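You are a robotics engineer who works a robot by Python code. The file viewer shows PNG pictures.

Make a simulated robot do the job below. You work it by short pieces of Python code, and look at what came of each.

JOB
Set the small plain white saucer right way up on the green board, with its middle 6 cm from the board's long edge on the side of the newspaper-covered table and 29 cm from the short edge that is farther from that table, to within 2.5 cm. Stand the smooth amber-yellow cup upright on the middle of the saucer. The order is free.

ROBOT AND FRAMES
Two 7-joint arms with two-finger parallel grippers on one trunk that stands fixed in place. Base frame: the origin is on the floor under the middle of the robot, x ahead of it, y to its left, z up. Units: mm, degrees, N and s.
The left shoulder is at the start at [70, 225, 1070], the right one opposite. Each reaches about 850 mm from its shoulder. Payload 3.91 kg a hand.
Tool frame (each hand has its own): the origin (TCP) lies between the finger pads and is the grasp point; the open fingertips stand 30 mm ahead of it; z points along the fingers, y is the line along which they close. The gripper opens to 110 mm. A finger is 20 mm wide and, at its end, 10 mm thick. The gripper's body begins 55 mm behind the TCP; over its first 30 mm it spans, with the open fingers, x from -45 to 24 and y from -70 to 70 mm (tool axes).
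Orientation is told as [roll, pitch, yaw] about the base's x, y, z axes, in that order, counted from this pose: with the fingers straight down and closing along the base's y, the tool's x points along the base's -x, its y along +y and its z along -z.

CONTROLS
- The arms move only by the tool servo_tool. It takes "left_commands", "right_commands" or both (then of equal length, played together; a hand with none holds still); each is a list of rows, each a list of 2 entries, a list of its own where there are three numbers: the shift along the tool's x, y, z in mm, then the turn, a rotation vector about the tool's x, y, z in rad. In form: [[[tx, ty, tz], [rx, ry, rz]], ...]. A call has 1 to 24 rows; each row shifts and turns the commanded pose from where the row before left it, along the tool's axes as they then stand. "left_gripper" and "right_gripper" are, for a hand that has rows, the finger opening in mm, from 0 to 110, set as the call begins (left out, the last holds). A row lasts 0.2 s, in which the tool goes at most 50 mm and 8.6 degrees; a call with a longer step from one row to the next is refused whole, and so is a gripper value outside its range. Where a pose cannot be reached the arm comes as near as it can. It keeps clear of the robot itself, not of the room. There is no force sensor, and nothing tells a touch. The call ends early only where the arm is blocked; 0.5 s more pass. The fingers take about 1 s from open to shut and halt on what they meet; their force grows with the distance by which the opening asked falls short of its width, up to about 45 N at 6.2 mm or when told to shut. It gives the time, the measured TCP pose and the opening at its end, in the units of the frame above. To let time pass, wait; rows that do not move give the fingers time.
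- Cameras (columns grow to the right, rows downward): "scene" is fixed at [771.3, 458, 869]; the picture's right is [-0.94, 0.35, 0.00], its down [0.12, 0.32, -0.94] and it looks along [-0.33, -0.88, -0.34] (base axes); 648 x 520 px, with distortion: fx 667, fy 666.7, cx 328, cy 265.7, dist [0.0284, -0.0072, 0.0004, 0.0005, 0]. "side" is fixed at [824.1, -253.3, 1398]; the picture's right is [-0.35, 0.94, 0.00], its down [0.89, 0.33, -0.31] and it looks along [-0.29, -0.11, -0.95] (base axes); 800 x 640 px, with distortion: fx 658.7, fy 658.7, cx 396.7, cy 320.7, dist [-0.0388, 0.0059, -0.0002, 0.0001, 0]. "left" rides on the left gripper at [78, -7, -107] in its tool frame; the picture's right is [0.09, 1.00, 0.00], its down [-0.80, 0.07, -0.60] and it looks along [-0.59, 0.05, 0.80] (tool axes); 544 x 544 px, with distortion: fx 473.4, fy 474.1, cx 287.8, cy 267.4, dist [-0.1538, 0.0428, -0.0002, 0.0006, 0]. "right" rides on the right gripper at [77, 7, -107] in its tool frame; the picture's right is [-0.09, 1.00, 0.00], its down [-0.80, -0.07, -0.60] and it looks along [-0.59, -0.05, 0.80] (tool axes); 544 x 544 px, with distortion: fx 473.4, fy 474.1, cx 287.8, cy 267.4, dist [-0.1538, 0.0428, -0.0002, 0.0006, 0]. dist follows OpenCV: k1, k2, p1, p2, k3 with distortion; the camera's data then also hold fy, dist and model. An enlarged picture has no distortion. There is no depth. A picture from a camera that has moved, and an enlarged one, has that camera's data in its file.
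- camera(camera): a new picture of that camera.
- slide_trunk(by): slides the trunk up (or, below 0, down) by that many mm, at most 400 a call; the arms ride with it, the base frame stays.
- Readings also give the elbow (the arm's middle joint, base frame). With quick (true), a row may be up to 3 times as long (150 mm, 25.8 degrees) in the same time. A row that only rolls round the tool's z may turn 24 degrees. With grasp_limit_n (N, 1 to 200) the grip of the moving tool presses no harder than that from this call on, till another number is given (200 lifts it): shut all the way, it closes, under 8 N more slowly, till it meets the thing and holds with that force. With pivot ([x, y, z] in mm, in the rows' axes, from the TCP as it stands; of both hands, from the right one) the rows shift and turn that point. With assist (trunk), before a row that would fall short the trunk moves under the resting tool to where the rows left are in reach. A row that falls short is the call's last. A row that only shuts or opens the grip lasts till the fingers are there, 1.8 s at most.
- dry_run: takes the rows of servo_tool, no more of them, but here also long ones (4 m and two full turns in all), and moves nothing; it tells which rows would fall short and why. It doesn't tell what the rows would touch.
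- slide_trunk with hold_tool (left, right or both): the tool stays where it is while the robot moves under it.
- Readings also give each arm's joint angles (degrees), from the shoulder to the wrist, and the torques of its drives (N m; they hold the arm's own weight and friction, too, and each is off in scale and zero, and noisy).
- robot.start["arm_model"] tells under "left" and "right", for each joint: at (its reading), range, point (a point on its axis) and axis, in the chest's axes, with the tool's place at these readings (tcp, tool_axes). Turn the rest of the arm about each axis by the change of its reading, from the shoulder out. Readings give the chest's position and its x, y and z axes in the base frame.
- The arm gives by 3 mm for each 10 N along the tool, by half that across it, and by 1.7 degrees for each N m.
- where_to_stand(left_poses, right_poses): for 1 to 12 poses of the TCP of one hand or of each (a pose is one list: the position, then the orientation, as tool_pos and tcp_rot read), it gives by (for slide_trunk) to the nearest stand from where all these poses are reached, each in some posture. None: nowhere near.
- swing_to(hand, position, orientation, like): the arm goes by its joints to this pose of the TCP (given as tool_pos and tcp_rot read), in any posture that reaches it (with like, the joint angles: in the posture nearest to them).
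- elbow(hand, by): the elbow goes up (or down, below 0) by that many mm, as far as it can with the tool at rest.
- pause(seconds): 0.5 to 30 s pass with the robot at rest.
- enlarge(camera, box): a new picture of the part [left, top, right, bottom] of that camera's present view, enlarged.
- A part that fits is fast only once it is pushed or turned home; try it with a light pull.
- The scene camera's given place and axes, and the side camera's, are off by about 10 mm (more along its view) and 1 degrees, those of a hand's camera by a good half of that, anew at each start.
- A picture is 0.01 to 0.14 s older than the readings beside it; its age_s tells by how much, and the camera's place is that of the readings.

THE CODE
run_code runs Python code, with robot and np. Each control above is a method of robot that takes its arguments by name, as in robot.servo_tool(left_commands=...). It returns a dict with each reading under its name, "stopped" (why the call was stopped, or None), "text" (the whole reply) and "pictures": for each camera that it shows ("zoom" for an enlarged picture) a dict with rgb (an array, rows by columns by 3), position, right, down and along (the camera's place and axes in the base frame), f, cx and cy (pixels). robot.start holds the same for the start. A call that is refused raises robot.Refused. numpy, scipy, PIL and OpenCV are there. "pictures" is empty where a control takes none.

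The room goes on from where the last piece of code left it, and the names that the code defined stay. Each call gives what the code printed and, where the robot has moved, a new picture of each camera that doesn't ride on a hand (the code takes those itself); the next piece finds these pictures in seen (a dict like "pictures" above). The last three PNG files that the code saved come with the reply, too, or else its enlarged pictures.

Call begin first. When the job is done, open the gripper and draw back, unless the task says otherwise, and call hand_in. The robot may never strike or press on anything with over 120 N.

Request:
begin()

```text
The code runs in /workdir/runs/start0.
time: 0.0
left_tool_pos: [301.6, -56.5, 711.6]
left_tcp_rot: [0.1, 0.0, 0.0]
left_opening: 110.0
left_joint angles: [3.2, 0.8, -53.5, 112.8, 7.5, -114.2, 46.7]
left_joint torques: [5.86, -6.65, 0.84, 8.36, 0.02, -0.05, -0.01]
left_elbow: [99.7, 213.4, 771.8]
right_tool_pos: [348.1, -435.2, 735.1]
right_tcp_rot: [0.0, 0.1, 0.1]
right_opening: 109.8
right_joint angles: [-19.0, 83.1, 9.7, 110.9, -83.6, -9.5, 108.6]
right_joint torques: [7.56, 11.58, 7.32, 1.67, -0.05, -0.04, -0.08]
right_elbow: [78.0, -522.9, 1035.9]
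trunk travel left (down, up): [-565.0, 375.0]
chest position: [1.1, -1.1, 1071.6]
chest axes: [[1.0, 0.0002, -0.0011], [-0.0002, 1.0, 0.0011], [0.0011, -0.0011, 1.0]]
at 0 s; pictures: scene, side
```

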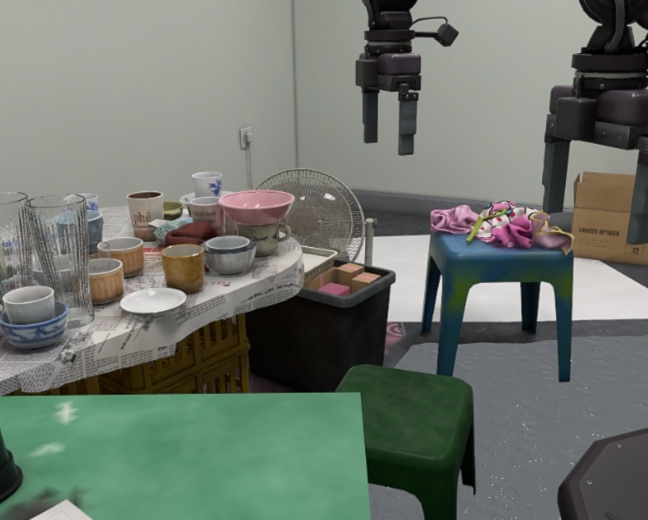

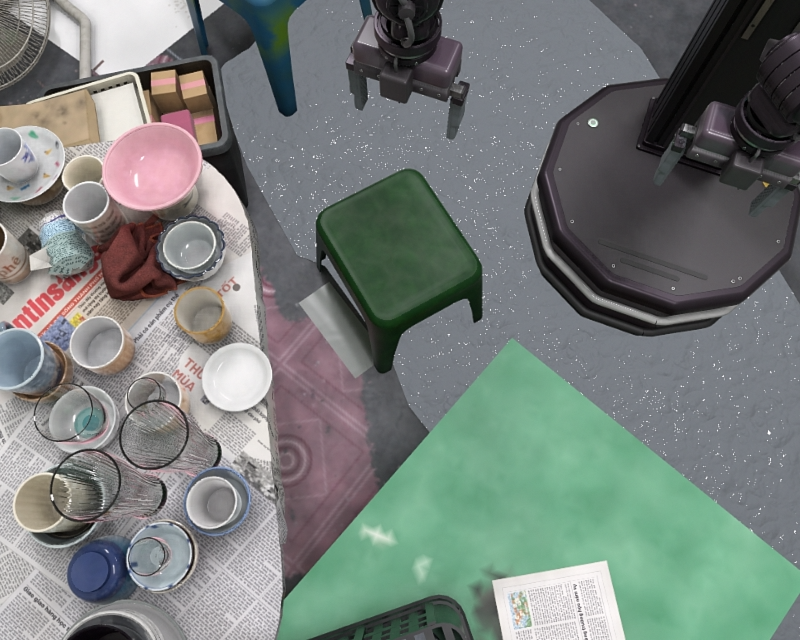

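```python
import numpy as np, cv2, json
from PIL import Image
print(robot.start.keys())
for k,v in robot.start.items():
    if k not in('pictures','text'): print(k,v)
for k,v in robot.start['pictures'].items():
    print(k,{a:b for a,b in v.items() if a!='rgb'})
l=robot.camera(camera='left'); r=robot.camera(camera='right')
print(l['text'])
print({a:b for a,b in l['pictures']['left'].items() if a!='rgb'})
Image.fromarray(l['pictures']['left']['rgb']).save('l.png')
Image.fromarray(r['pictures']['right']['rgb']).save('r.png')
```

```text
dict_keys(['stopped', 'text', 'time', 'left_tool_pos', 'left_tcp_rot', 'left_opening', 'left_joint angles', 'left_joint torques', 'left_elbow', 'right_tool_pos', 'right_tcp_rot', 'right_opening', 'right_joint angles', 'right_joint torques', 'right_elbow', 'trunk travel left (down, up)', 'chest position', 'chest axes', 'pictures', 'arm_model'])
stopped None
time 0.0
left_tool_pos [301.6, -56.5, 711.6]
left_tcp_rot [0.1, 0.0, 0.0]
left_opening 110.0
left_joint angles [3.2, 0.8, -53.5, 112.8, 7.5, -114.2, 46.7]
left_joint torques [5.86, -6.65, 0.84, 8.36, 0.02, -0.05, -0.01]
left_elbow [99.7, 213.4, 771.8]
right_tool_pos [348.1, -435.2, 735.1]
right_tcp_rot [0.0, 0.1, 0.1]
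right_opening 109.8
right_joint angles [-19.0, 83.1, 9.7, 110.9, -83.6, -9.5, 108.6]
right_joint torques [7.56, 11.58, 7.32, 1.67, -0.05, -0.04, -0.08]
right_elbow [78.0, -522.9, 1035.9]
trunk travel left (down, up) [-565.0, 375.0]
chest position [1.1, -1.1, 1071.6]
chest axes [[1.0, 0.0002, -0.0011], [-0.0002, 1.0, 0.0011], [0.0011, -0.0011, 1.0]]
arm_model {'left': {'at': [3.22, 0.81, -53.55, 112.8, 7.5, -114.24, 46.65], 'range': [[-66.0, 170.0], [-23.0, 147.0], [-147.0, 147.0], [2.0, 144.0], [-84.0, 84.0], [-115.0, 115.0], [-172.0, 172.0]], 'point': [[68.8, 156.2, -1.9], [68.8, 226.2, -2.0], [73.9, 227.4, -91.8], [97.9, 214.0, -301.0], [253.2, -4.7, -202.7], [300.1, -54.4, -171.8], [300.2, -54.5, -226.8]], 'axis': [[0.0, -1.0, 0.0011], [0.9984, 0.0001, 0.0574], [-0.0574, -0.013, 0.9983], [-0.8025, -0.5942, -0.0539], [-0.283, 0.2997, 0.9111], [-0.7272, -0.6865, -0.0001], [-0.0013, 0.0012, 1.0]], 'slides': [False, False, False, False, False, False, False], 'tcp': [300.4, -54.6, -361.8], 'tool_axes': [[-1.0, -0.0001, -0.0013], [-0.0001, 1.0, -0.0012], [0.0013, -0.0012, -1.0]]}, 'right': {'at': [-18.98, 83.09, 9.7, 110.92, -83.55, -9.53, 108.62], 'range': [[-66.0, 170.0], [-23.0, 147.0], [-147.0, 147.0], [2.0, 144.0], [-84.0, 84.0], [-115.0, 115.0], [-172.0, 172.0]], 'point': [[68.8, -153.8, -1.6], [68.8, -223.8, -1.5], [65.3, -313.2, -11.6], [76.8, -522.1, -38.5], [349.8, -445.2, -73.2], [345.9, -433.6, -147.2], [346.0, -433.7, -202.2]], 'axis': [[0.0, -1.0, 0.0011], [-0.946, 0.0004, 0.3241], [-0.039, -0.9929, -0.1127], [0.1578, -0.1175, 0.9805], [0.3159, -0.9347, -0.1628], [0.9474, 0.3201, 0.0005], [0.0014, -0.0025, -1.0]], 'slides': [False, False, False, False, False, False, False], 'tcp': [346.2, -434.1, -337.2], 'tool_axes': [[-1.0, -0.0009, -0.0014], [-0.0009, 1.0,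 -0.0025], [0.0014, -0.0025, -1.0]]}}
scene {'position': array([771.3, 458. , 869. ]), 'right': array([-0.9357,  0.3528,  0.    ]), 'down': array([ 0.1196,  0.3173, -0.9408]), 'along': array([-0.3319, -0.8803, -0.3391]), 'f': 667.0, 'cx': 328.0, 'cy': 265.7, 'fy': 666.7, 'dist': array([ 0.0284, -0.0072,  0.0004,  0.0005,  0.    ]), 'model': 'radial', 'age_s': 0.037}
right {'position': array([ 271.5, -428.7,  840.8]), 'right': array([8.780e-02, 9.961e-01, 1.000e-04]), 'down': array([ 0.8018, -0.0708,  0.5934]), 'along': array([ 0.5911, -0.052 , -0.8049]), 'f': 473.4, 'cx': 287.8, 'cy': 267.4, 'fy': 474.1, 'dist': array([-0.1538,  0.0428, -0.0002,  0.0006,  0.    ]), 'model': 'radial', 'age_s': 0.043}
left {'position': array([223.1, -61.9, 818.4]), 'right': array([-0.0864,  0.9963,  0.0011]), 'down': array([0.8007, 0.0688, 0.5953]), 'along': array([ 0.593 ,  0.0523, -0.8035]), 'f': 473.4, 'cx': 287.8, 'cy': 267.4, 'fy': 474.1, 'dist': array([-0.1538,  0.0428, -0.0002,  0.0006,  0.    ]), 'model': 'radial', 'age_s': 0.045}
side {'position': array([ 824.1, -253.3, 1398. ]), 'right': array([-0.35  ,  0.9367,  0.    ]), 'down': array([ 0.8901,  0.3326, -0.3117]), 'along': array([-0.292 , -0.1091, -0.9502]), 'f': 658.7, 'cx': 396.7, 'cy': 320.7, 'fy': 658.7, 'dist': array([-0.0388,  0.0059, -0.0002,  0.0001,  0.    ]), 'model': 'radial', 'age_s': 0.04}
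taken
{'position': array([223.1, -61.9, 818.4]), 'right': array([-0.0864,  0.9963,  0.0011]), 'down': array([0.8007, 0.0688, 0.5953]), 'along': array([ 0.593 ,  0.0523, -0.8035]), 'f': 473.4, 'cx': 287.8, 'cy': 267.4, 'fy': 474.1, 'dist': array([-0.1538,  0.0428, -0.0002,  0.0006,  0.    ]), 'model': 'radial', 'age_s': 0.045}
at 0 s; pictures: l.png, r.png
```

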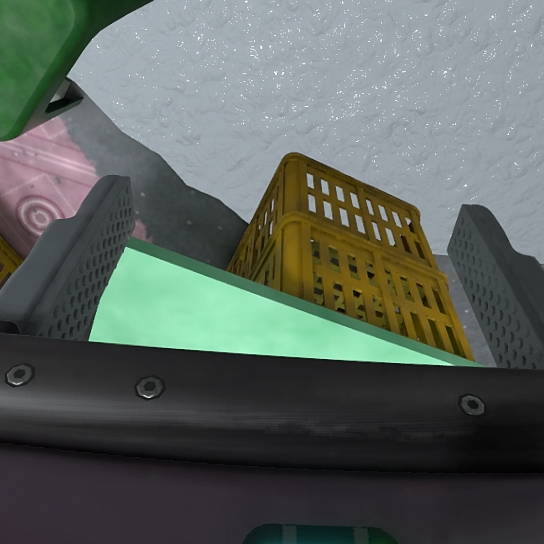

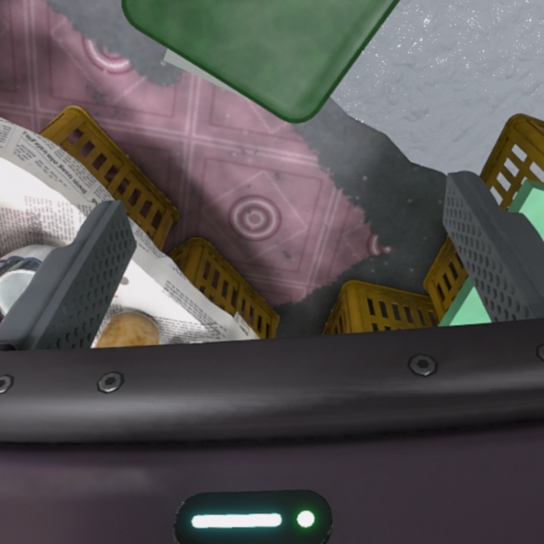

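```python
from scipy.spatial.transform import Rotation as Rot
np.set_printoptions(precision=1,suppress=True)
def Kof(c): return np.array([[c['f'],0,c['cx']],[0,c.get('fy',c['f']),c['cy']],[0,0,1.]])
def Rof(c): return np.array([c['right'],c['down'],c['along']],float)
def ray(c,uv):
    d=np.array(c.get('dist',np.zeros(5)) if c.get('dist',None) is not None else np.zeros(5),float)
    p=cv2.undistortPointsIter(np.array(uv,float).reshape(-1,1,2),Kof(c),d,None,None,(3,50,1e-9)).reshape(-1,2)
    v=np.c_[p,np.ones(len(p))]@Rof(c)
    v/=np.linalg.norm(v,axis=1)[:,None]
    return v[0] if np.ndim(uv)==1 else v
def onz(c,uv,z):
    v=ray(c,uv); o=np.array(c['position'])
    t=(z-o[2])/v[...,2]
    return o+v*(t[...,None] if np.ndim(t) else t)
def proj(c,P):
    P=np.array(P,float); q=(P.reshape(-1,3)-c['position'])@Rof(c).T
    d=np.array(c.get('dist',np.zeros(5)) if c.get('dist',None) is not None else np.zeros(5),float)
    uv=cv2.projectPoints(q,np.zeros(3),np.zeros(3),Kof(c),d)[0].reshape(-1,2)
    return uv[0] if P.ndim==1 else uv
def tri(obs):
    A=np.zeros((3,3));b=np.zeros(3)
    for c,uv in obs:
        v=ray(c,uv);M=np.eye(3)-np.outer(v,v);A+=M;b+=M@np.array(c['position'])
    P=np.linalg.solve(A,b)
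    return P,[np.linalg.norm(np.cross(P-c['position'],ray(c,uv))) for c,uv in obs]
S0=robot.start['pictures']['scene'];D0=robot.start['pictures']['side']
L0=l['pictures']['left'];R0=r['pictures']['right']
print('corner',tri([(S0,(360,393)),(D0,(513,339))]))
print('corner',tri([(S0,(360,393)),(D0,(513,339)),(L0,(126,246))]))
print('saucer',tri([(S0,(153,300)),(D0,(237,377))]))
print('cup',tri([(S0,(182,251)),(D0,(200,310))]))
a=robot.enlarge(camera='scene',box=[90,200,270,340]);b=robot.enlarge(camera='side',box=[140,260,300,430])
print({k:v for k,v in a['pictures']['zoom'].items() if k!='rgb'},a['pictures']['zoom']['rgb'].shape)
Zs=a['pictures']['zoom'];Zd=b['pictures']['zoom']
```

```text
corner (array([ 493. , -187.1,  451.2]), [np.float64(5.956337786413237), np.float64(5.956337786413101)])
corner (array([ 489.2, -191.8,  446.3]), [np.float64(5.348150683904953), np.float64(8.694928576192181), np.float64(4.958425860194597)])
saucer (array([ 692.5, -549.2,  460.4]), [np.float64(6.177014795210857), np.float64(6.177014795210749)])
cup (array([ 630.1, -624.2,  511. ]), [np.float64(4.67220358715512), np.float64(4.672203587155211)])
{'position': array([771.3, 458. , 869. ]), 'right': array([-0.9,  0.4,  0. ]), 'down': array([ 0.1,  0.3, -0.9]), 'along': array([-0.3, -0.9, -0.3]), 'f': 2410.7, 'cx': 857.6, 'cy': 244.2, 'age_s': 0.037} (520, 648, 3)
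at 0 s; pictures: 004_zoom.png, 005_zoom.png
```

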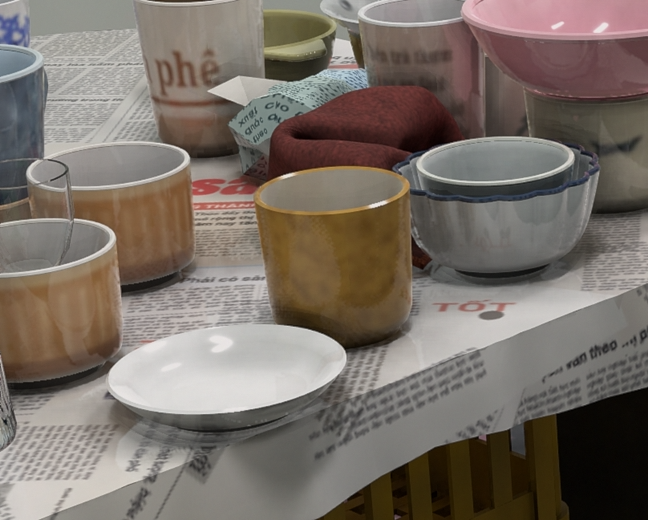

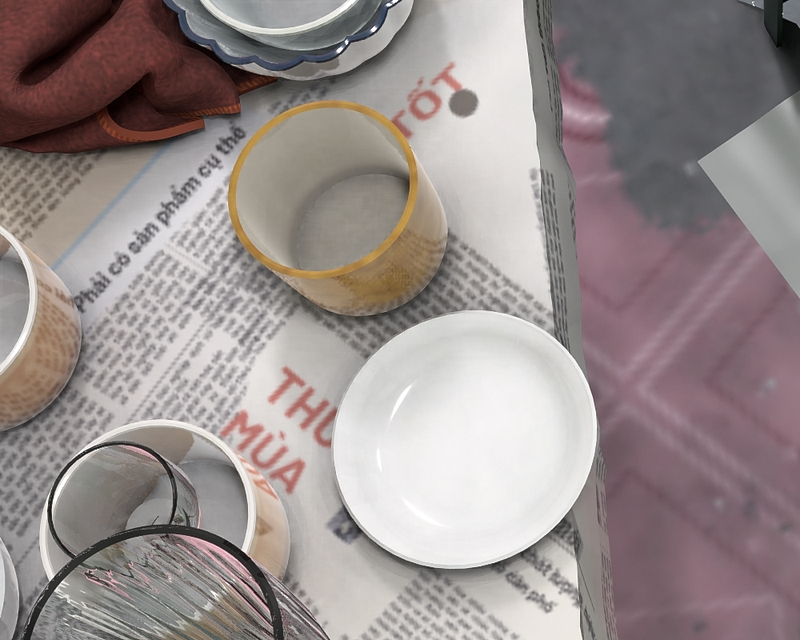

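```python
for uv in [(513,339),(400,468),(282,600),(650,449),(799,568),(799,600),(770,639),(493,580),(606,561),(440,597)]:
    print(uv,onz(D0,uv,450))
for uv in [(360,393),(0,397),(368,519)]:
    print(uv,onz(S0,uv,450))
for uv in [(203,160),(250,220),(272,400),(283,590),(280,639)]:
    print('table',uv,onz(D0,uv,445))
a=robot.enlarge(camera='side',box=[500,400,800,640]);b=robot.enlarge(camera='side',box=[0,340,375,640]);c=robot.enlarge(camera='scene',box=[0,150,320,410])
```

```text
(513, 339) [ 498.7 -188.3  450. ]
(400, 468) [ 736.5 -281.1  450. ]
(282, 600) [ 955.4 -368.2  450. ]
(650, 449) [587.   45.6 450. ]
(799, 568) [674.2 279.8 450. ]
(799, 600) [715.1 287.4 450. ]
(770, 639) [776.7 259.3 450. ]
(493, 580) [ 832.3 -111.5  450. ]
(606, 561) [756.   25.9 450. ]
(440, 597) [ 877.4 -171.4  450. ]
(360, 393) [ 485.3 -190.8  450. ]
(0, 397) [ 890.3 -335.6  450. ]
(368, 519) [564.8  12.3 450. ]
table (203, 160) [ 380.4 -763.4  445. ]
table (250, 220) [ 454.2 -643.3  445. ]
table (272, 400) [ 710.  -491.3  445. ]
table (283, 590) [ 944.  -372.6  445. ]
table (280, 639) [1001.6 -352.2  445. ]
at 0 s; pictures: 006_zoom.png, 007_zoom.png, 008_zoom.png
```

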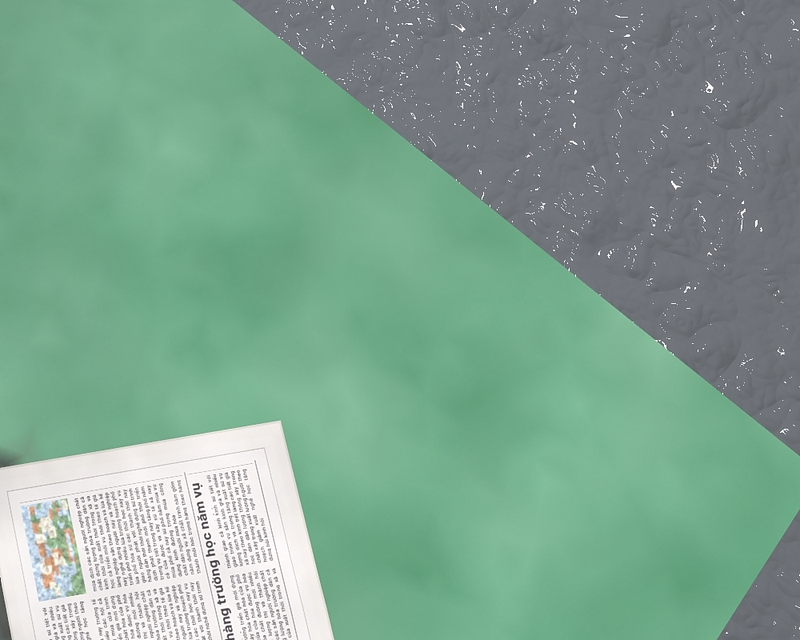

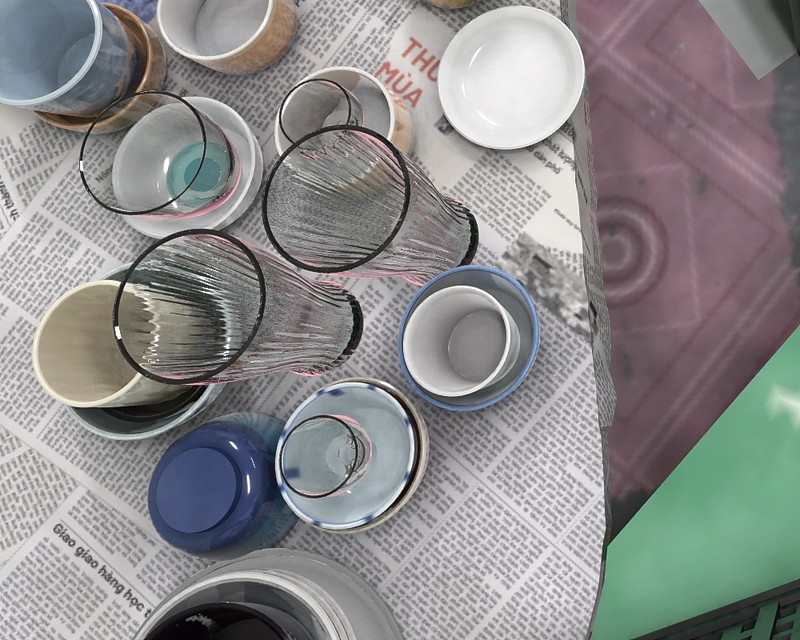

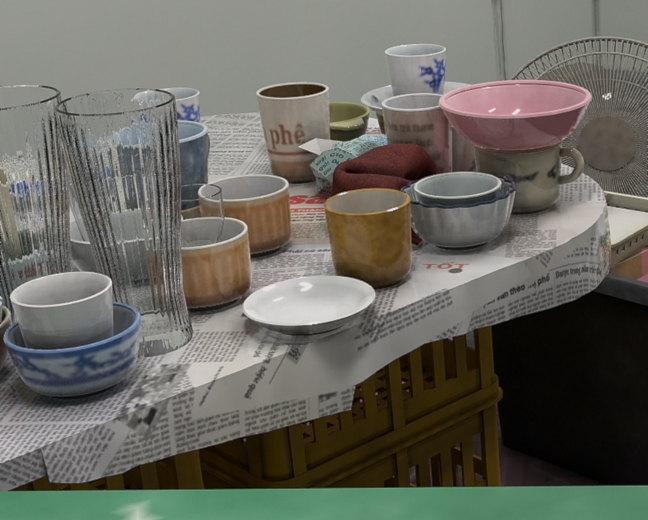

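```python
R00=np.diag([-1.,1,-1])
def rpy2R(rpy): return Rot.from_euler('xyz',rpy,degrees=True).as_matrix()@R00
def R2rpy(R): return Rot.from_matrix(R@R00).as_euler('xyz',degrees=True)
ST=dict(robot.start)
def upd(res):
    for k,v in res.items():
        if k not in('pictures',): ST[k]=v
    return res
def pose(h): return np.array(ST[h+'_tool_pos'],float),rpy2R(ST[h+'_tcp_rot'])
def mkrows(p0,R0_,p1,R1,step=30,astep=6,n=None):
    rv=Rot.from_matrix(R0_.T@R1).as_rotvec()
    if n is None: n=max(1,int(np.ceil(max(np.linalg.norm(p1-p0)/step,np.degrees(np.linalg.norm(rv))/astep))))
    rows=[];R=R0_.copy();dR=Rot.from_rotvec(rv/n).as_matrix()
    for i in range(n):
        rows.append([(R.T@((p1-p0)/n)).tolist(),(rv/n).tolist()]);R=R@dR
    return rows
def show(h):
    print(h,'pos',ST[h+'_tool_pos'],'rot',ST[h+'_tcp_rot'],'open',ST[h+'_opening'],'q',ST[h+'_joint angles'],'elb',ST[h+'_elbow'],'chest',ST['chest position'],'stop',ST['stopped'])
def move(h,p,R=None,step=30,astep=6,grip=None,**kw):
    p0,Rc=pose(h); R=Rc if R is None else (rpy2R(R) if np.ndim(R)==1 else R)
    rows=mkrows(p0,Rc,np.array(p,float),R,step,astep)
    for i in range(0,len(rows),24):
        a={h+'_commands':rows[i:i+24]}
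        if grip is not None:a[h+'_gripper']=grip
        res=upd(robot.servo_tool(**a,**kw))
        if res['stopped']: print('STOPPED',res['text']);break
    show(h);return res
def dry(h,p,R=None):
    p0,Rc=pose(h); R=Rc if R is None else (rpy2R(R) if np.ndim(R)==1 else R)
    rows=mkrows(p0,Rc,np.array(p,float),R,45,8)
    if len(rows)>24: rows=mkrows(p0,Rc,np.array(p,float),R,n=24)
    res=robot.dry_run(**{h+'_commands':rows});print(res['text']);return res
AM=robot.start['arm_model']
def fk(h,q,allpts=False):
    m=AM[h];T=np.eye(4);pts=[]
    for i in range(7):
        pts.append((T@np.r_[m['point'][i],1])[:3])
        a=np.array(m['axis'][i]);a=a/np.linalg.norm(a);p=np.array(m['point'][i])
        R=Rot.from_rotvec(a*np.radians(q[i]-m['at'][i])).as_matrix()
        A=np.eye(4);A[:3,:3]=R;A[:3,3]=p-R@p;T=T@A
    p=(T@np.r_[m['tcp'],1])[:3];R=T[:3,:3]@np.array(m['tool_axes']).T
    return (p,R,np.array(pts)) if allpts else (p,R)
from scipy.optimize import least_squares
def ik(h,p,R,cz,q0,w=0.02):
    rg=np.array(AM[h]['range']);p=np.array(p,float)-[1,-1,cz];q0=np.clip(np.array(q0,float),rg[:,0]+2.01,rg[:,1]-2.01)
    def f(q):
        a,b=fk(h,q);return np.r_[a-p,200*Rot.from_matrix(R.T@b).as_rotvec(),w*(q-q0)]
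    s=least_squares(f,q0,bounds=(rg[:,0]+2,rg[:,1]-2));return s.x,np.linalg.norm(s.fun[:6])
def tiltR(az,tilt,spin=0):
    # fingers lean 'tilt' deg from straight down toward azimuth az; spin about tool z
    return Rot.from_euler('z',az,degrees=True).as_matrix()@Rot.from_euler('y',-tilt,degrees=True).as_matrix()@R00@Rot.from_euler('z',spin,degrees=True).as_matrix()
print(tiltR(0,30))
for name,p,az in [('saucer',(692,-549,475),-27),('cup',(630,-624,495),-35),('target',(787,-238,480),0)]:
  for t in (0,15,30,45):
    for spin in (0,):
      R=tiltR(az,t,spin)
      res=robot.where_to_stand(right_poses=[list(p)+R2rpy(R).tolist()])
      print(name,t,spin,res['text'])
```

```text
[[-0.9  0.   0.5]
 [ 0.   1.   0. ]
 [-0.5  0.  -0.9]]
saucer 0 0 by: None
saucer 15 0 by: None
saucer 30 0 by: -400.0
saucer 45 0 by: -400.0
cup 0 0 by: None
cup 15 0 by: None
cup 30 0 by: -400.0
cup 45 0 by: -400.0
target 0 0 by: None
target 15 0 by: None
target 30 0 by: -400.0
target 45 0 by: -400.0
at 0 s; pictures: scene, side
```

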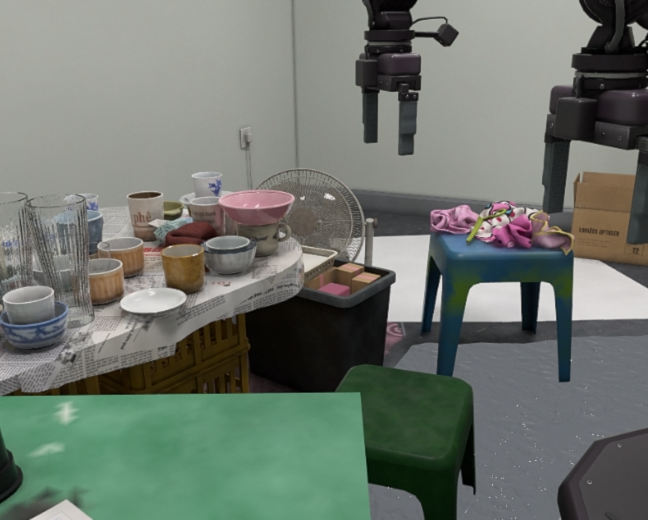

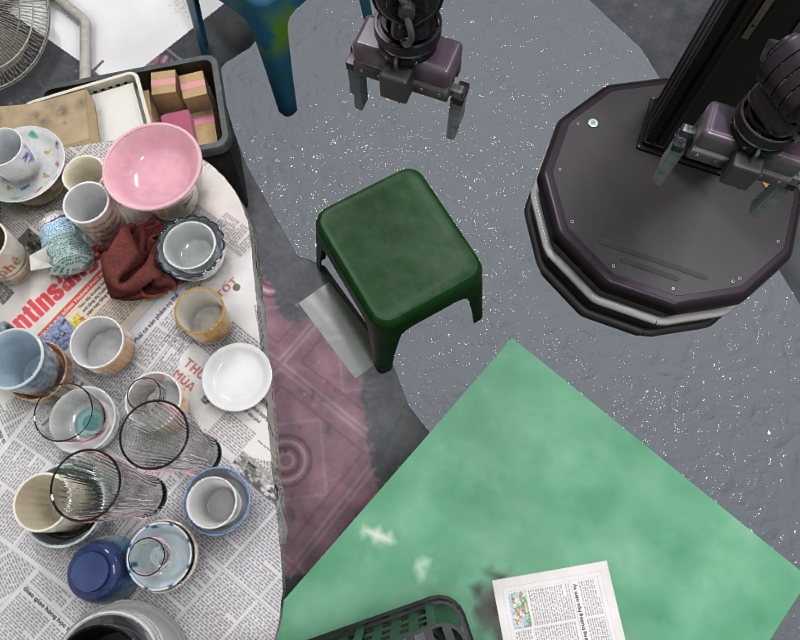

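```python
PIC={}
def snap(cam,name):
    res=robot.camera(camera=cam);c=res['pictures'][cam];c['st']=dict(ST);PIC[name]=c
    Image.fromarray(c['rgb']).save(name+'.png');return c
dry('right',(530,-490,790),tiltR(-25,10))
dry('left',(480,20,800),tiltR(-20,25))
```

```text
every row is in reach
left hand would fall short: row 5 (row 5: the arm would meet the robot's body; short by 28.0 mm and 4.0 degrees; another posture of the arm reaches the last pose; with assist the robot looks for a place from which the rows are in reach)
at 0 s; pictures: scene, side
```

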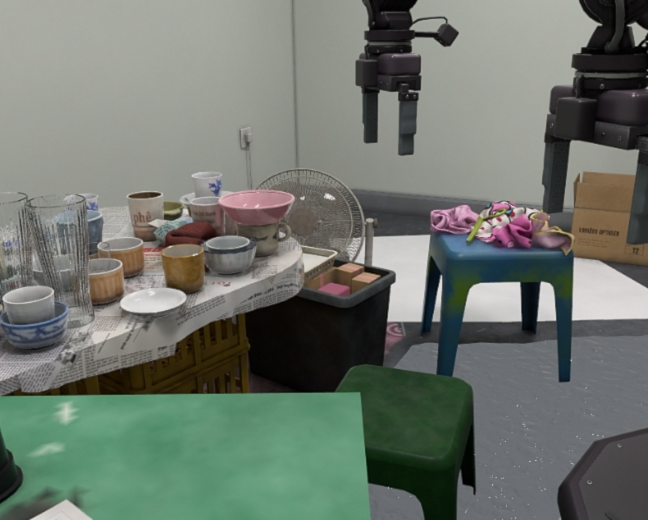

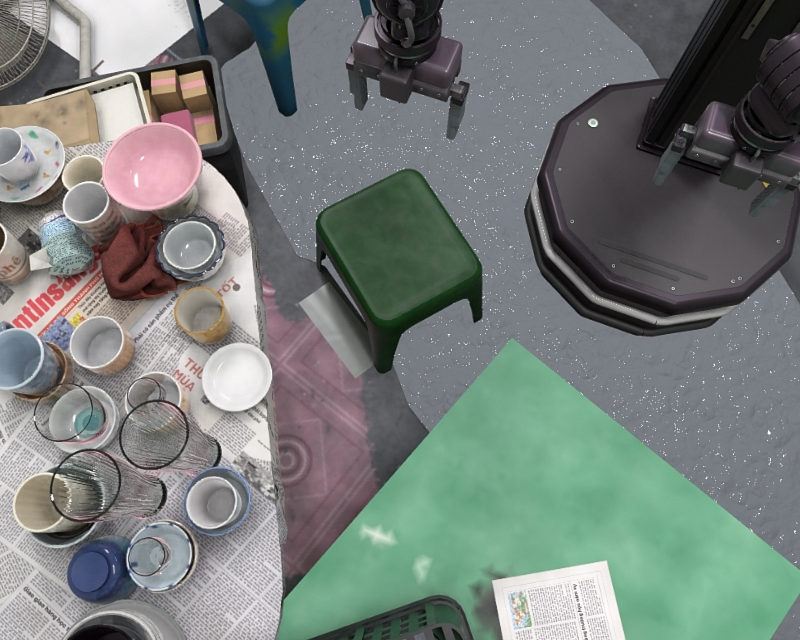

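```python
move('right',(530,-490,790),tiltR(-25,10))
snap('right','r1')
for p,R in [((480,150,800),tiltR(-30,25)),((480,120,760),tiltR(-20,25)),((520,200,800),tiltR(-30,25))]:
    dry('left',p,R)
```

```text
right pos [528.9, -490.9, 789.7] rot [0.2, -10.2, -25.1] open 109.8 q [-51.9, 123.4, 25.9, 82.4, -54.1, 16.3, 138.0] elb [216.3, -472.3, 1158.9] chest [1.0, -0.7, 1068.9] stop None
left hand would fall short: row 3, 4, 5, 6, 7 (row 3: the arm would meet the robot's body; short by 10.0 mm and 1.0 degrees; another posture of the arm reaches the last pose; with assist the robot looks for a place from which the rows are in reach)
left hand would fall short: row 4, 5, 6 (row 4: the arm would meet the robot's body; short by 8.0 mm and 1.0 degrees; another posture of the arm reaches the last pose; with assist the robot looks for a place from which the rows are in reach)
left hand would fall short: row 3, 4, 5, 6, 7, 8 (row 3: the arm would meet the robot's body; short by 20.0 mm and 2.0 degrees; another posture of the arm reaches the last pose; with assist the robot looks for a place from which the rows are in reach)
at 2 s; pictures: scene, side, r1.png
```

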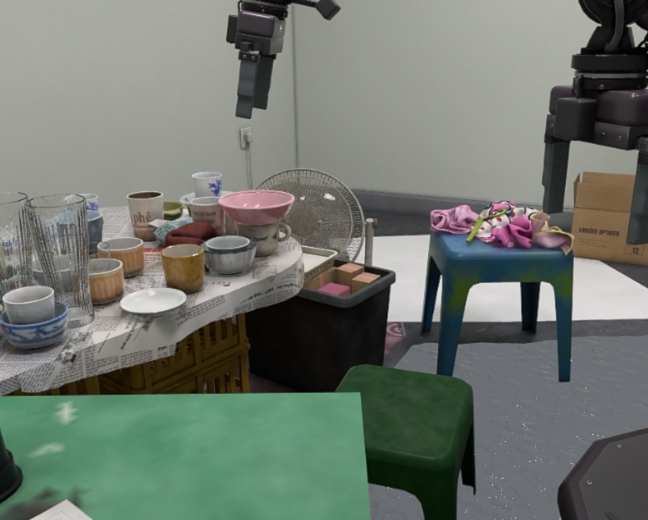

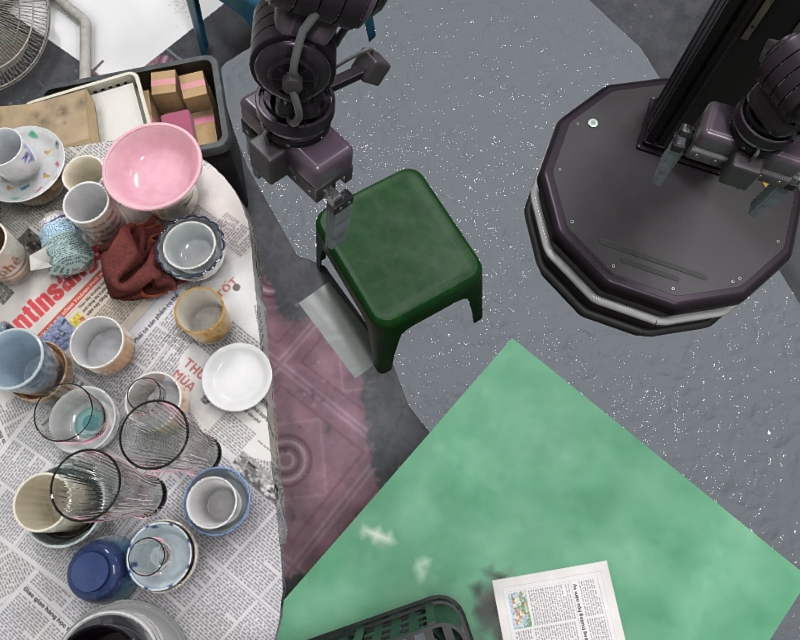

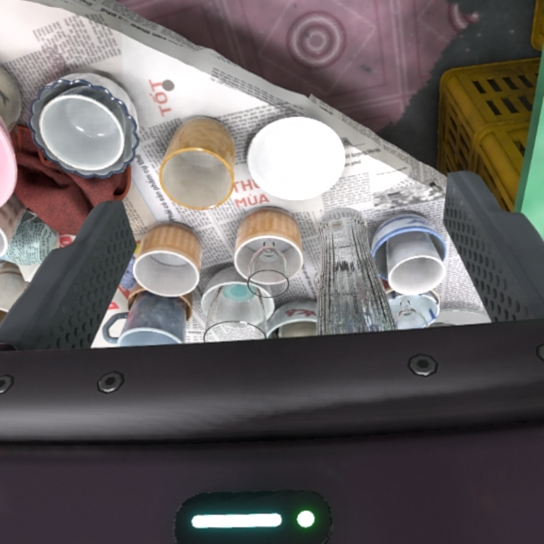

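```python
rng=np.random.default_rng(0)
def sols(h,p,R,cz,n=12):
    rg=np.array(AM[h]['range']);out=[]
    for i in range(n):
        q,e=ik(h,p,R,cz,rng.uniform(rg[:,0],rg[:,1]),w=0.005)
        if e<2:
            el=fk(h,q,True)[2][3]+[1,-1,cz]
            out.append((q,el,np.min(np.minimum(q-rg[:,0],rg[:,1]-q))))
    return sorted(out,key=lambda a:-a[2])
for s in sols('left',(500,100,800),tiltR(-30,25),1070,20): print(s[0],s[1],round(s[2]))
print(fk('right',ST['right_joint angles'])[0]+ST['chest position'])
```

```text
[  11.2   -0.6  -20.5  115.9   31.4 -103.8  -38.1] [147.1 215.  777.6] 11
[ 71.4  43.3 -72.4 110.5 -77.  -24.6 119.2] [291.1 417.  999.9] 7
[ 129.2   24.5 -145.   116.1  -28.5   -2.2  143.5] [ 295.4  339.3 1230.8] 2
[ 129.2   24.5 -145.   116.1  -28.5   -2.2  143.4] [ 295.4  339.3 1230.8] 2
[-61.9 145.   50.2 115.  -42.8  -6.4 135.7] [ 300.3  384.7 1176.7] 2
[-61.9 145.   50.2 115.  -42.8  -6.4 135.7] [ 300.3  384.7 1176.7] 2
[ 528.1 -489.3  789.8]
at 2 s; pictures: none, as the robot has not moved
```

```python
R=tiltR(-30,25)
res=upd(robot.swing_to(hand='left',position=[520,80,800],orientation=R2rpy(R).tolist(),like=[71.4,43.3,-72.4,110.5,-77,-24.6,119.2]))
show('left');snap('left','l1')
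```

```text
left pos [520.4, 79.5, 799.1] rot [0.2, -25.1, -30.1] open 110.0 q [78.1, 39.5, -81.4, 105.7, -71.5, -22.5, 119.7] elb [309.0, 399.3, 1030.4] chest [2.7, -1.3, 1075.8] stop None
at 6 s; pictures: scene, side, l1.png
```

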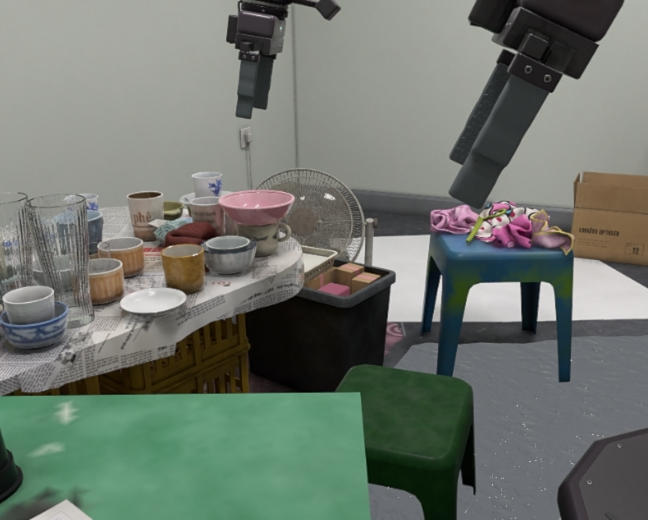

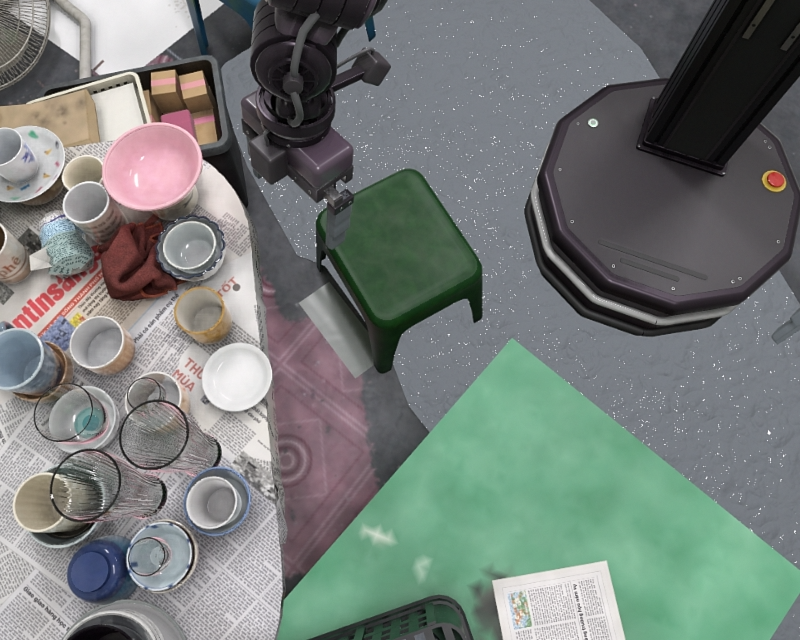

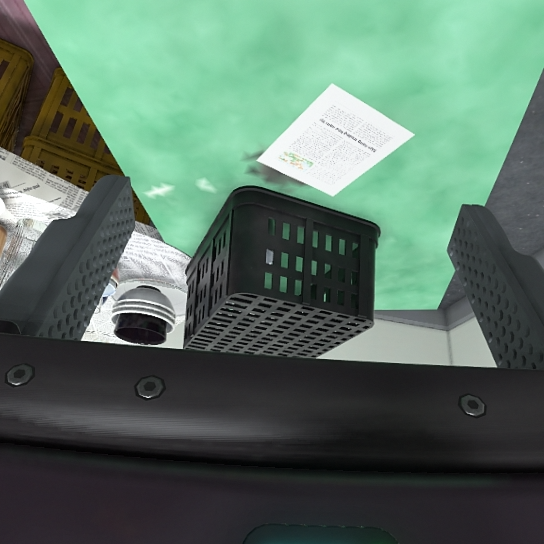

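```python
c=PIC['l1']
for uv in [(438,310),(543,70),(20,0),(120,163),(165,241),(233,187),(380,228)]: print(uv,onz(c,uv,450))
print('vase top',tri([(S0,(57,200)),(D0,(154,435))]))
print('vase base',tri([(S0,(73,319)),(D0,(203,450))]))
print('pink',tri([(S0,(256,199)),(D0,(152,166))]))
print('bowl',tri([(S0,(227,242)),(D0,(190,246))]))
print('orange cup',tri([(S0,(100,265)),(D0,(153,400))]))
print('stool',tri([(S0,(410,395)),(D0,(398,246))]))
move('right',(560,-380,780),tiltR(-40,12));snap('right','r2')
move('right',(600,-260,780),tiltR(-10,10));snap('right','r3')
move('right',(480,-230,780),tiltR(0,-5));snap('right','r4')
```

```text
(438, 310) [1385.6   13.5  450. ]
(543, 70) [802.  229.3 450. ]
(20, 0) [ 514.  -214.6  450. ]
(120, 163) [ 743.  -289.8  450. ]
(165, 241) [ 929.8 -359.3  450. ]
(233, 187) [ 850.8 -175.9  450. ]
(380, 228) [1029.4  -15.7  450. ]
vase top (array([ 812. , -557.8,  631.1]), [np.float64(6.9796525867137404), np.float64(6.979652586713557)])
vase base (array([ 809. , -555.2,  445. ]), [np.float64(2.8666115764630415), np.float64(2.8666115764628057)])
pink (array([ 460.3, -774.1,  550.2]), [np.float64(4.0874649347139345), np.float64(4.087464934714133)])
bowl (array([ 540.1, -688.8,  497.1]), [np.float64(4.975418816524467), np.float64(4.9754188165244795)])
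orange cup (array([ 766.1, -633. ,  500. ]), [np.float64(9.007284398683966), np.float64(9.007284398684126)])
stool (array([ 313.2, -427.1,  270. ]), [np.float64(24.245269823703754), np.float64(24.245269823703804)])
right pos [559.5, -378.5, 779.3] rot [-0.1, -11.8, -40.0] open 109.8 q [-61.5, 135.3, 36.7, 86.5, -56.3, 9.9, 169.1] elb [273.3, -427.8, 1166.0] chest [2.7, -1.3, 1075.8] stop None
right pos [596.5, -271.9, 781.2] rot [-0.1, -10.4, -12.5] open 109.8 q [-66.0, 146.7, 43.1, 82.8, -54.0, 14.5, 151.9] elb [315.4, -380.0, 1164.8] chest [2.7, -0.4, 1069.8] stop None
right pos [478.9, -228.3, 780.2] rot [0.2, 4.8, 0.0] open 109.8 q [-61.0, 143.8, 43.2, 100.4, -60.2, 21.9, 148.9] elb [296.0, -389.4, 1178.1] chest [2.5, -0.4, 1069.8] stop None
at 11 s; pictures: scene, side, r2.png, r3.png, r4.png
```

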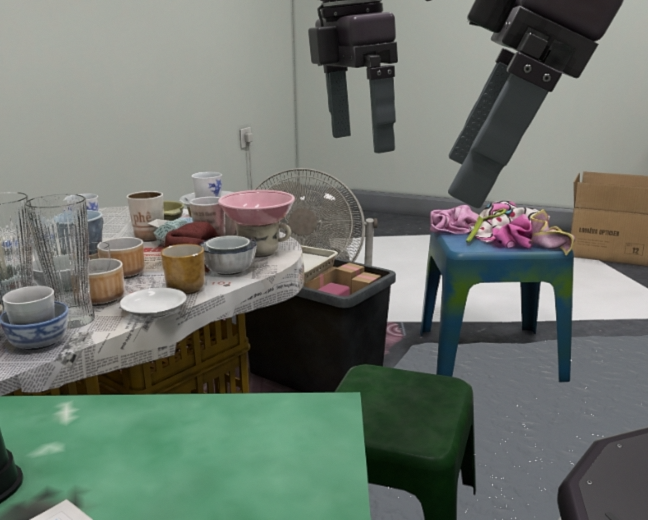

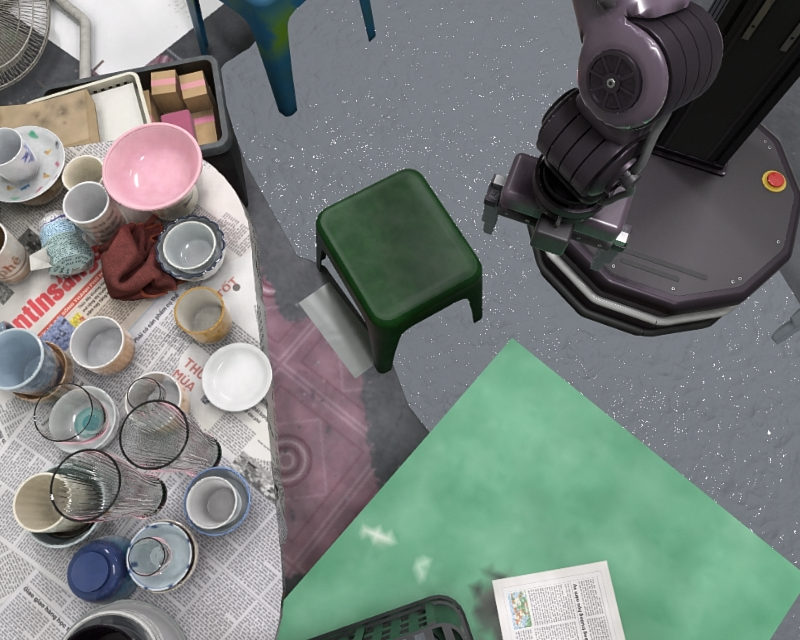

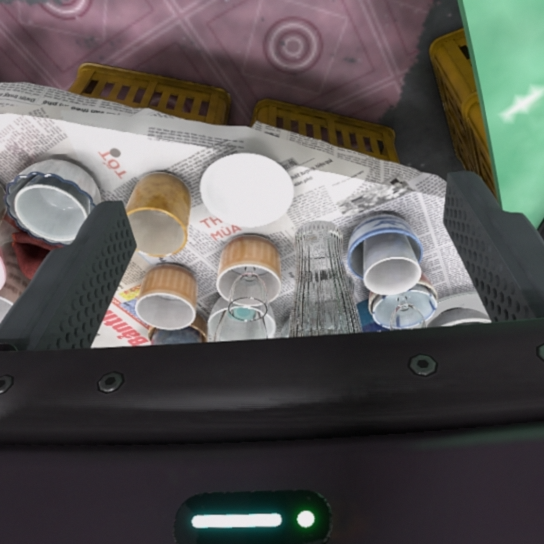

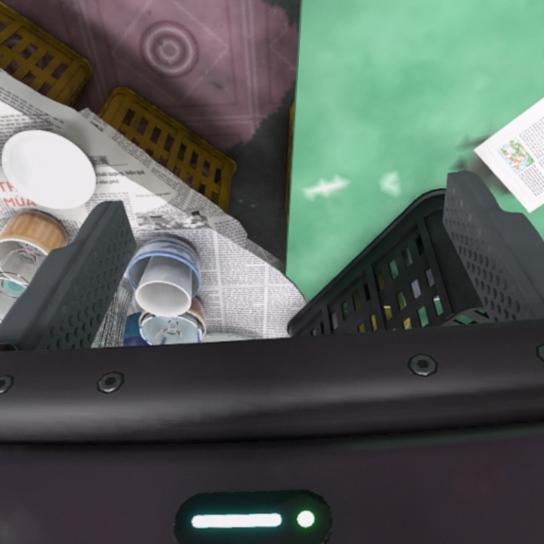

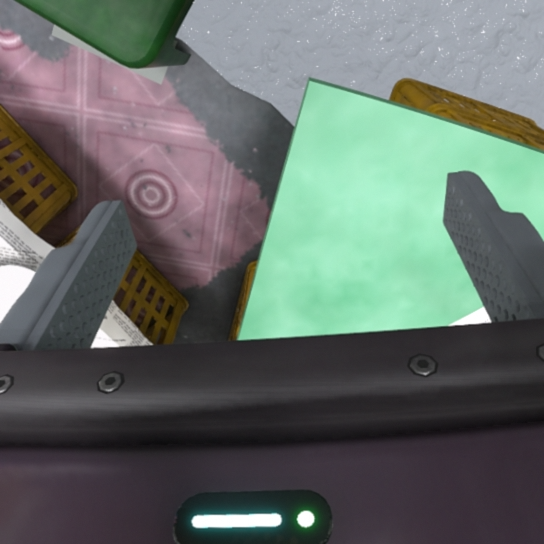

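```python
import time
t0=time.time()
for cz in (700,780):
  for name,p,az,t in [('saucer',(685,-535,475),-70,45),('saucer',(680,-540,475),-40,45),('cup',(630,-624,495),-50,45),('target',(772,-238,480),-10,45)]:
    ss=sols('right',p,tiltR(az,t,180),cz,6)
    print(cz,name,az,t)
    for s in ss[:4]: print('   ',s[0],s[1],round(s[2]))
print(time.time()-t0)
```

```text
700 saucer -70 45
    [100.8  -4.7 127.5  54.3  12.2  32.2  78.7] [ 367.  -216.   743.1] 18
    [105.8   0.3 145.   54.7  -7.9  32.6  60.1] [ 362.8 -237.7  764.5] 2
    [ 63.7  10.2   4.9  33.5  66.  -48.8 170. ] [ 343.2 -279.8  586.2] 2
    [105.8   0.3 145.   54.7  -7.9  32.6  60.1] [ 362.8 -237.7  764.5] 2
700 saucer -40 45
    [  38.5   35.9   -1.7   68.7  -24.1  -67.7 -125.7] [ 237.  -400.4  520.7] 46
    [-60.1 142.4  17.1  67.4 -32.4  -2.8 -14.4] [ 288.3 -403.1  802.8] 5
    [ 114.6   46.  -145.    65.7  -40.6   -9.8  -27. ] [ 273.6 -432.5  774.3] 2
    [-59.2 145.   12.4  67.9 -29.7  -1.  -10.7] [ 292.9 -393.2  809.4] 2
700 cup -50 45
    [ 57.2   8.   38.   61.7  55.2 -47.6 126.9] [ 326.7 -278.9  552. ] 29
    [ 85.6  64.5 -84.6  61.6 -55.4 -33.1 -54.3] [ 216.8 -487.   689.4] 29
    [ 60.5   5.6  43.8  61.5  55.9 -42.7 120.8] [ 335.8 -268.2  565.2] 28
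    [ 64.5   3.3  50.7  61.5  55.9 -37.1 114.4] [ 344.9 -257.4  581.7] 26
700 target -10 45
    [ 101.2   25.3 -119.4   60.3  -42.8  -12.6  -42.2] [ 344.9 -337.4  743.7] 28
    [  46.9    9.7  -13.6   65.8   -8.3  -67.3 -152. ] [ 299.7 -271.1  510.3] 20
    [ 46.3  -2.4  -3.4  64.5  22.5 -65.2 170. ] [ 300.5 -211.4  506.1] 2
    [111.4 -21.  145.   64.6  18.8   5.4  40.4] [ 340.3 -127.9  787.1] 2
780 saucer -70 45
    [ 64.5   6.7  25.   23.5  59.4 -26.9 170. ] [ 345.8 -268.5  667.5] 2
    [  88.8   21.1 -145.    26.8  -56.7    1.6    1. ] [ 353.5 -322.1  756.7] 2
    [ 64.5   6.7  25.   23.5  59.4 -26.9 170. ] [ 345.8 -268.5  667.5] 2
    [ 94.4   2.2 145.   46.7  -8.2  30.7  65.1] [ 369.5 -247.8  785.6] 2
780 saucer -40 45
    [  85.    53.3 -105.    58.8  -40.   -25.2  -48.3] [ 263.5 -453.8  756.7] 42
    [ 91.5  -4.7 119.   62.4  23.1  -3.7  65.5] [ 370.4 -217.4  776.9] 18
    [ 59.1  -6.1  58.7  58.6  40.8 -30.7 117.7] [ 332.8 -210.   633.6] 17
    [ 80.8  -8.6  98.7  60.7  32.3 -11.   83.3] [ 365.2 -199.8  728. ] 14
780 cup -50 45
    [ 90.1   0.9 111.5  62.8  27.8  -3.7  72.2] [ 369.5 -248.4  772.2] 24
    [ 84.5  -0.8 101.6  61.9  32.8  -7.8  81.2] [ 368.3 -240.3  746.1] 22
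    [106.8  13.9 145.   65.2   4.5   4.1  38.6] [ 350.6 -307.9  846.6] 2
    [ 37.6  17.9  22.4  62.5  29.4 -57.3 170. ] [ 257.6 -324.4  565.9] 2
780 target -10 45
    [  53.2   22.6  -40.1   57.   -27.8  -50.2 -112.4] [ 304.8 -328.3  622.1] 46
    [  48.6   18.8  -30.9   58.2  -21.   -53.7 -125.4] [ 296.8 -312.2  601.8] 42
    [  90.9   23.9 -117.5   55.1  -35.8  -16.2  -45.9] [ 351.4 -330.1  774.2] 29
    [ 51.4 -21.   30.6  54.8  36.9 -39.6 129.6] [ 302.4 -127.   614.9] 2
23.647149801254272
at 11 s; pictures: none, as the robot has not moved
```

```python
R=tiltR(-30,35,180);p=(540,-420,800)
q,e=ik('right',p,R,1070,[50,55,-60,85,-50,-35,-60]);print(q,e,fk('right',q,True)[2][3]+[0,0,1070])
q0=np.array(ST['right_joint angles'])
for s in np.linspace(0,1,9):
    a,b,c=fk('right',q0+(q-q0)*s,True);print(a+[0,0,1070],c[3]+[0,0,1070],b[:,2])
```

```text
[ 54.   71.9 -55.1 103.2 -69.9 -38.6 -41.6] 0.006554116194191767 [ 163.4 -504.  1014.2]
[ 476.3 -227.7  779. ] [ 294.6 -389.8 1177.5] [-0.1  0.  -1. ]
[ 505.7 -350.6  828.9] [ 239.4 -429.2 1206.7] [ 0.1 -0.1 -1. ]
[ 497.8 -453.7  865.9] [ 181.2 -463.1 1211.7] [ 0.2 -0.2 -0.9]
[ 471.2 -526.2  876.2] [ 129.8 -490.3 1193.6] [ 0.3 -0.3 -0.9]
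[ 447.3 -562.9  860.3] [  94.  -509.9 1157.6] [ 0.3 -0.3 -0.9]
[ 441.3 -564.   829.9] [  79.8 -521.1 1111.9] [ 0.3 -0.3 -0.9]
[ 458.4 -534.5  801.3] [  88.9 -523.8 1066.5] [ 0.4 -0.3 -0.9]
[ 494.3 -482.9  788.8] [ 118.8 -518.  1031.4] [ 0.4 -0.3 -0.9]
[ 539. -419.  800.] [ 163.4 -504.  1014.2] [ 0.5 -0.3 -0.8]
at 11 s; pictures: none, as the robot has not moved
```

```python
res=upd(robot.swing_to(hand='right',position=list(p),orientation=R2rpy(R).tolist(),like=q.tolist()))
show('right');snap('right','r5')
```

```text
right pos [540.3, -420.9, 799.5] rot [0.4, 34.8, 150.0] open 109.8 q [49.8, 71.0, -50.6, 103.0, -70.5, -40.1, -42.4] elb [165.0, -503.3, 1009.8] chest [3.1, -1.0, 1075.1] stop None
at 15 s; pictures: scene, side, r5.png
```

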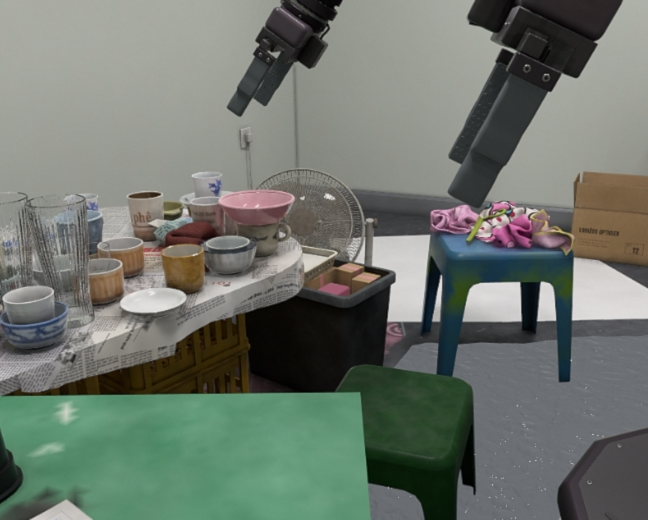

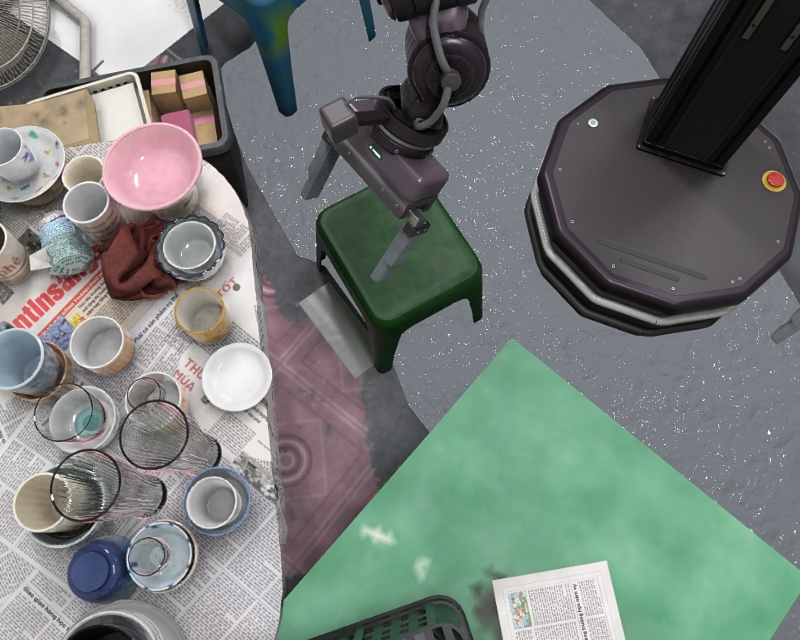

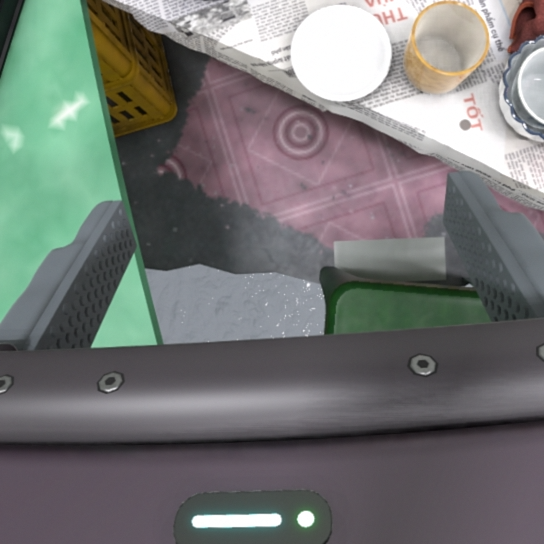

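```python
move('left',(420,200,800),tiltR(20,0));snap('left','l2')
move('left',(340,290,800),tiltR(70,0));snap('left','l3')
```

```text
left pos [421.8, 198.0, 800.0] rot [-0.4, -0.5, 18.3] open 110.0 q [97.8, 50.9, -100.3, 115.5, -83.4, 2.1, 172.7] elb [274.1, 443.5, 1090.4] chest [1.5, -0.3, 1070.4] stop None
left pos [422.2, 200.7, 799.2] rot [-0.5, -0.4, 18.8] open 110.0 q [97.7, 51.3, -100.4, 115.6, -83.4, 2.0, 172.8] elb [273.1, 448.6, 1092.8] chest [1.4, -0.2, 1070.4] stop None
at 19 s; pictures: scene, side, l2.png, l3.png
```

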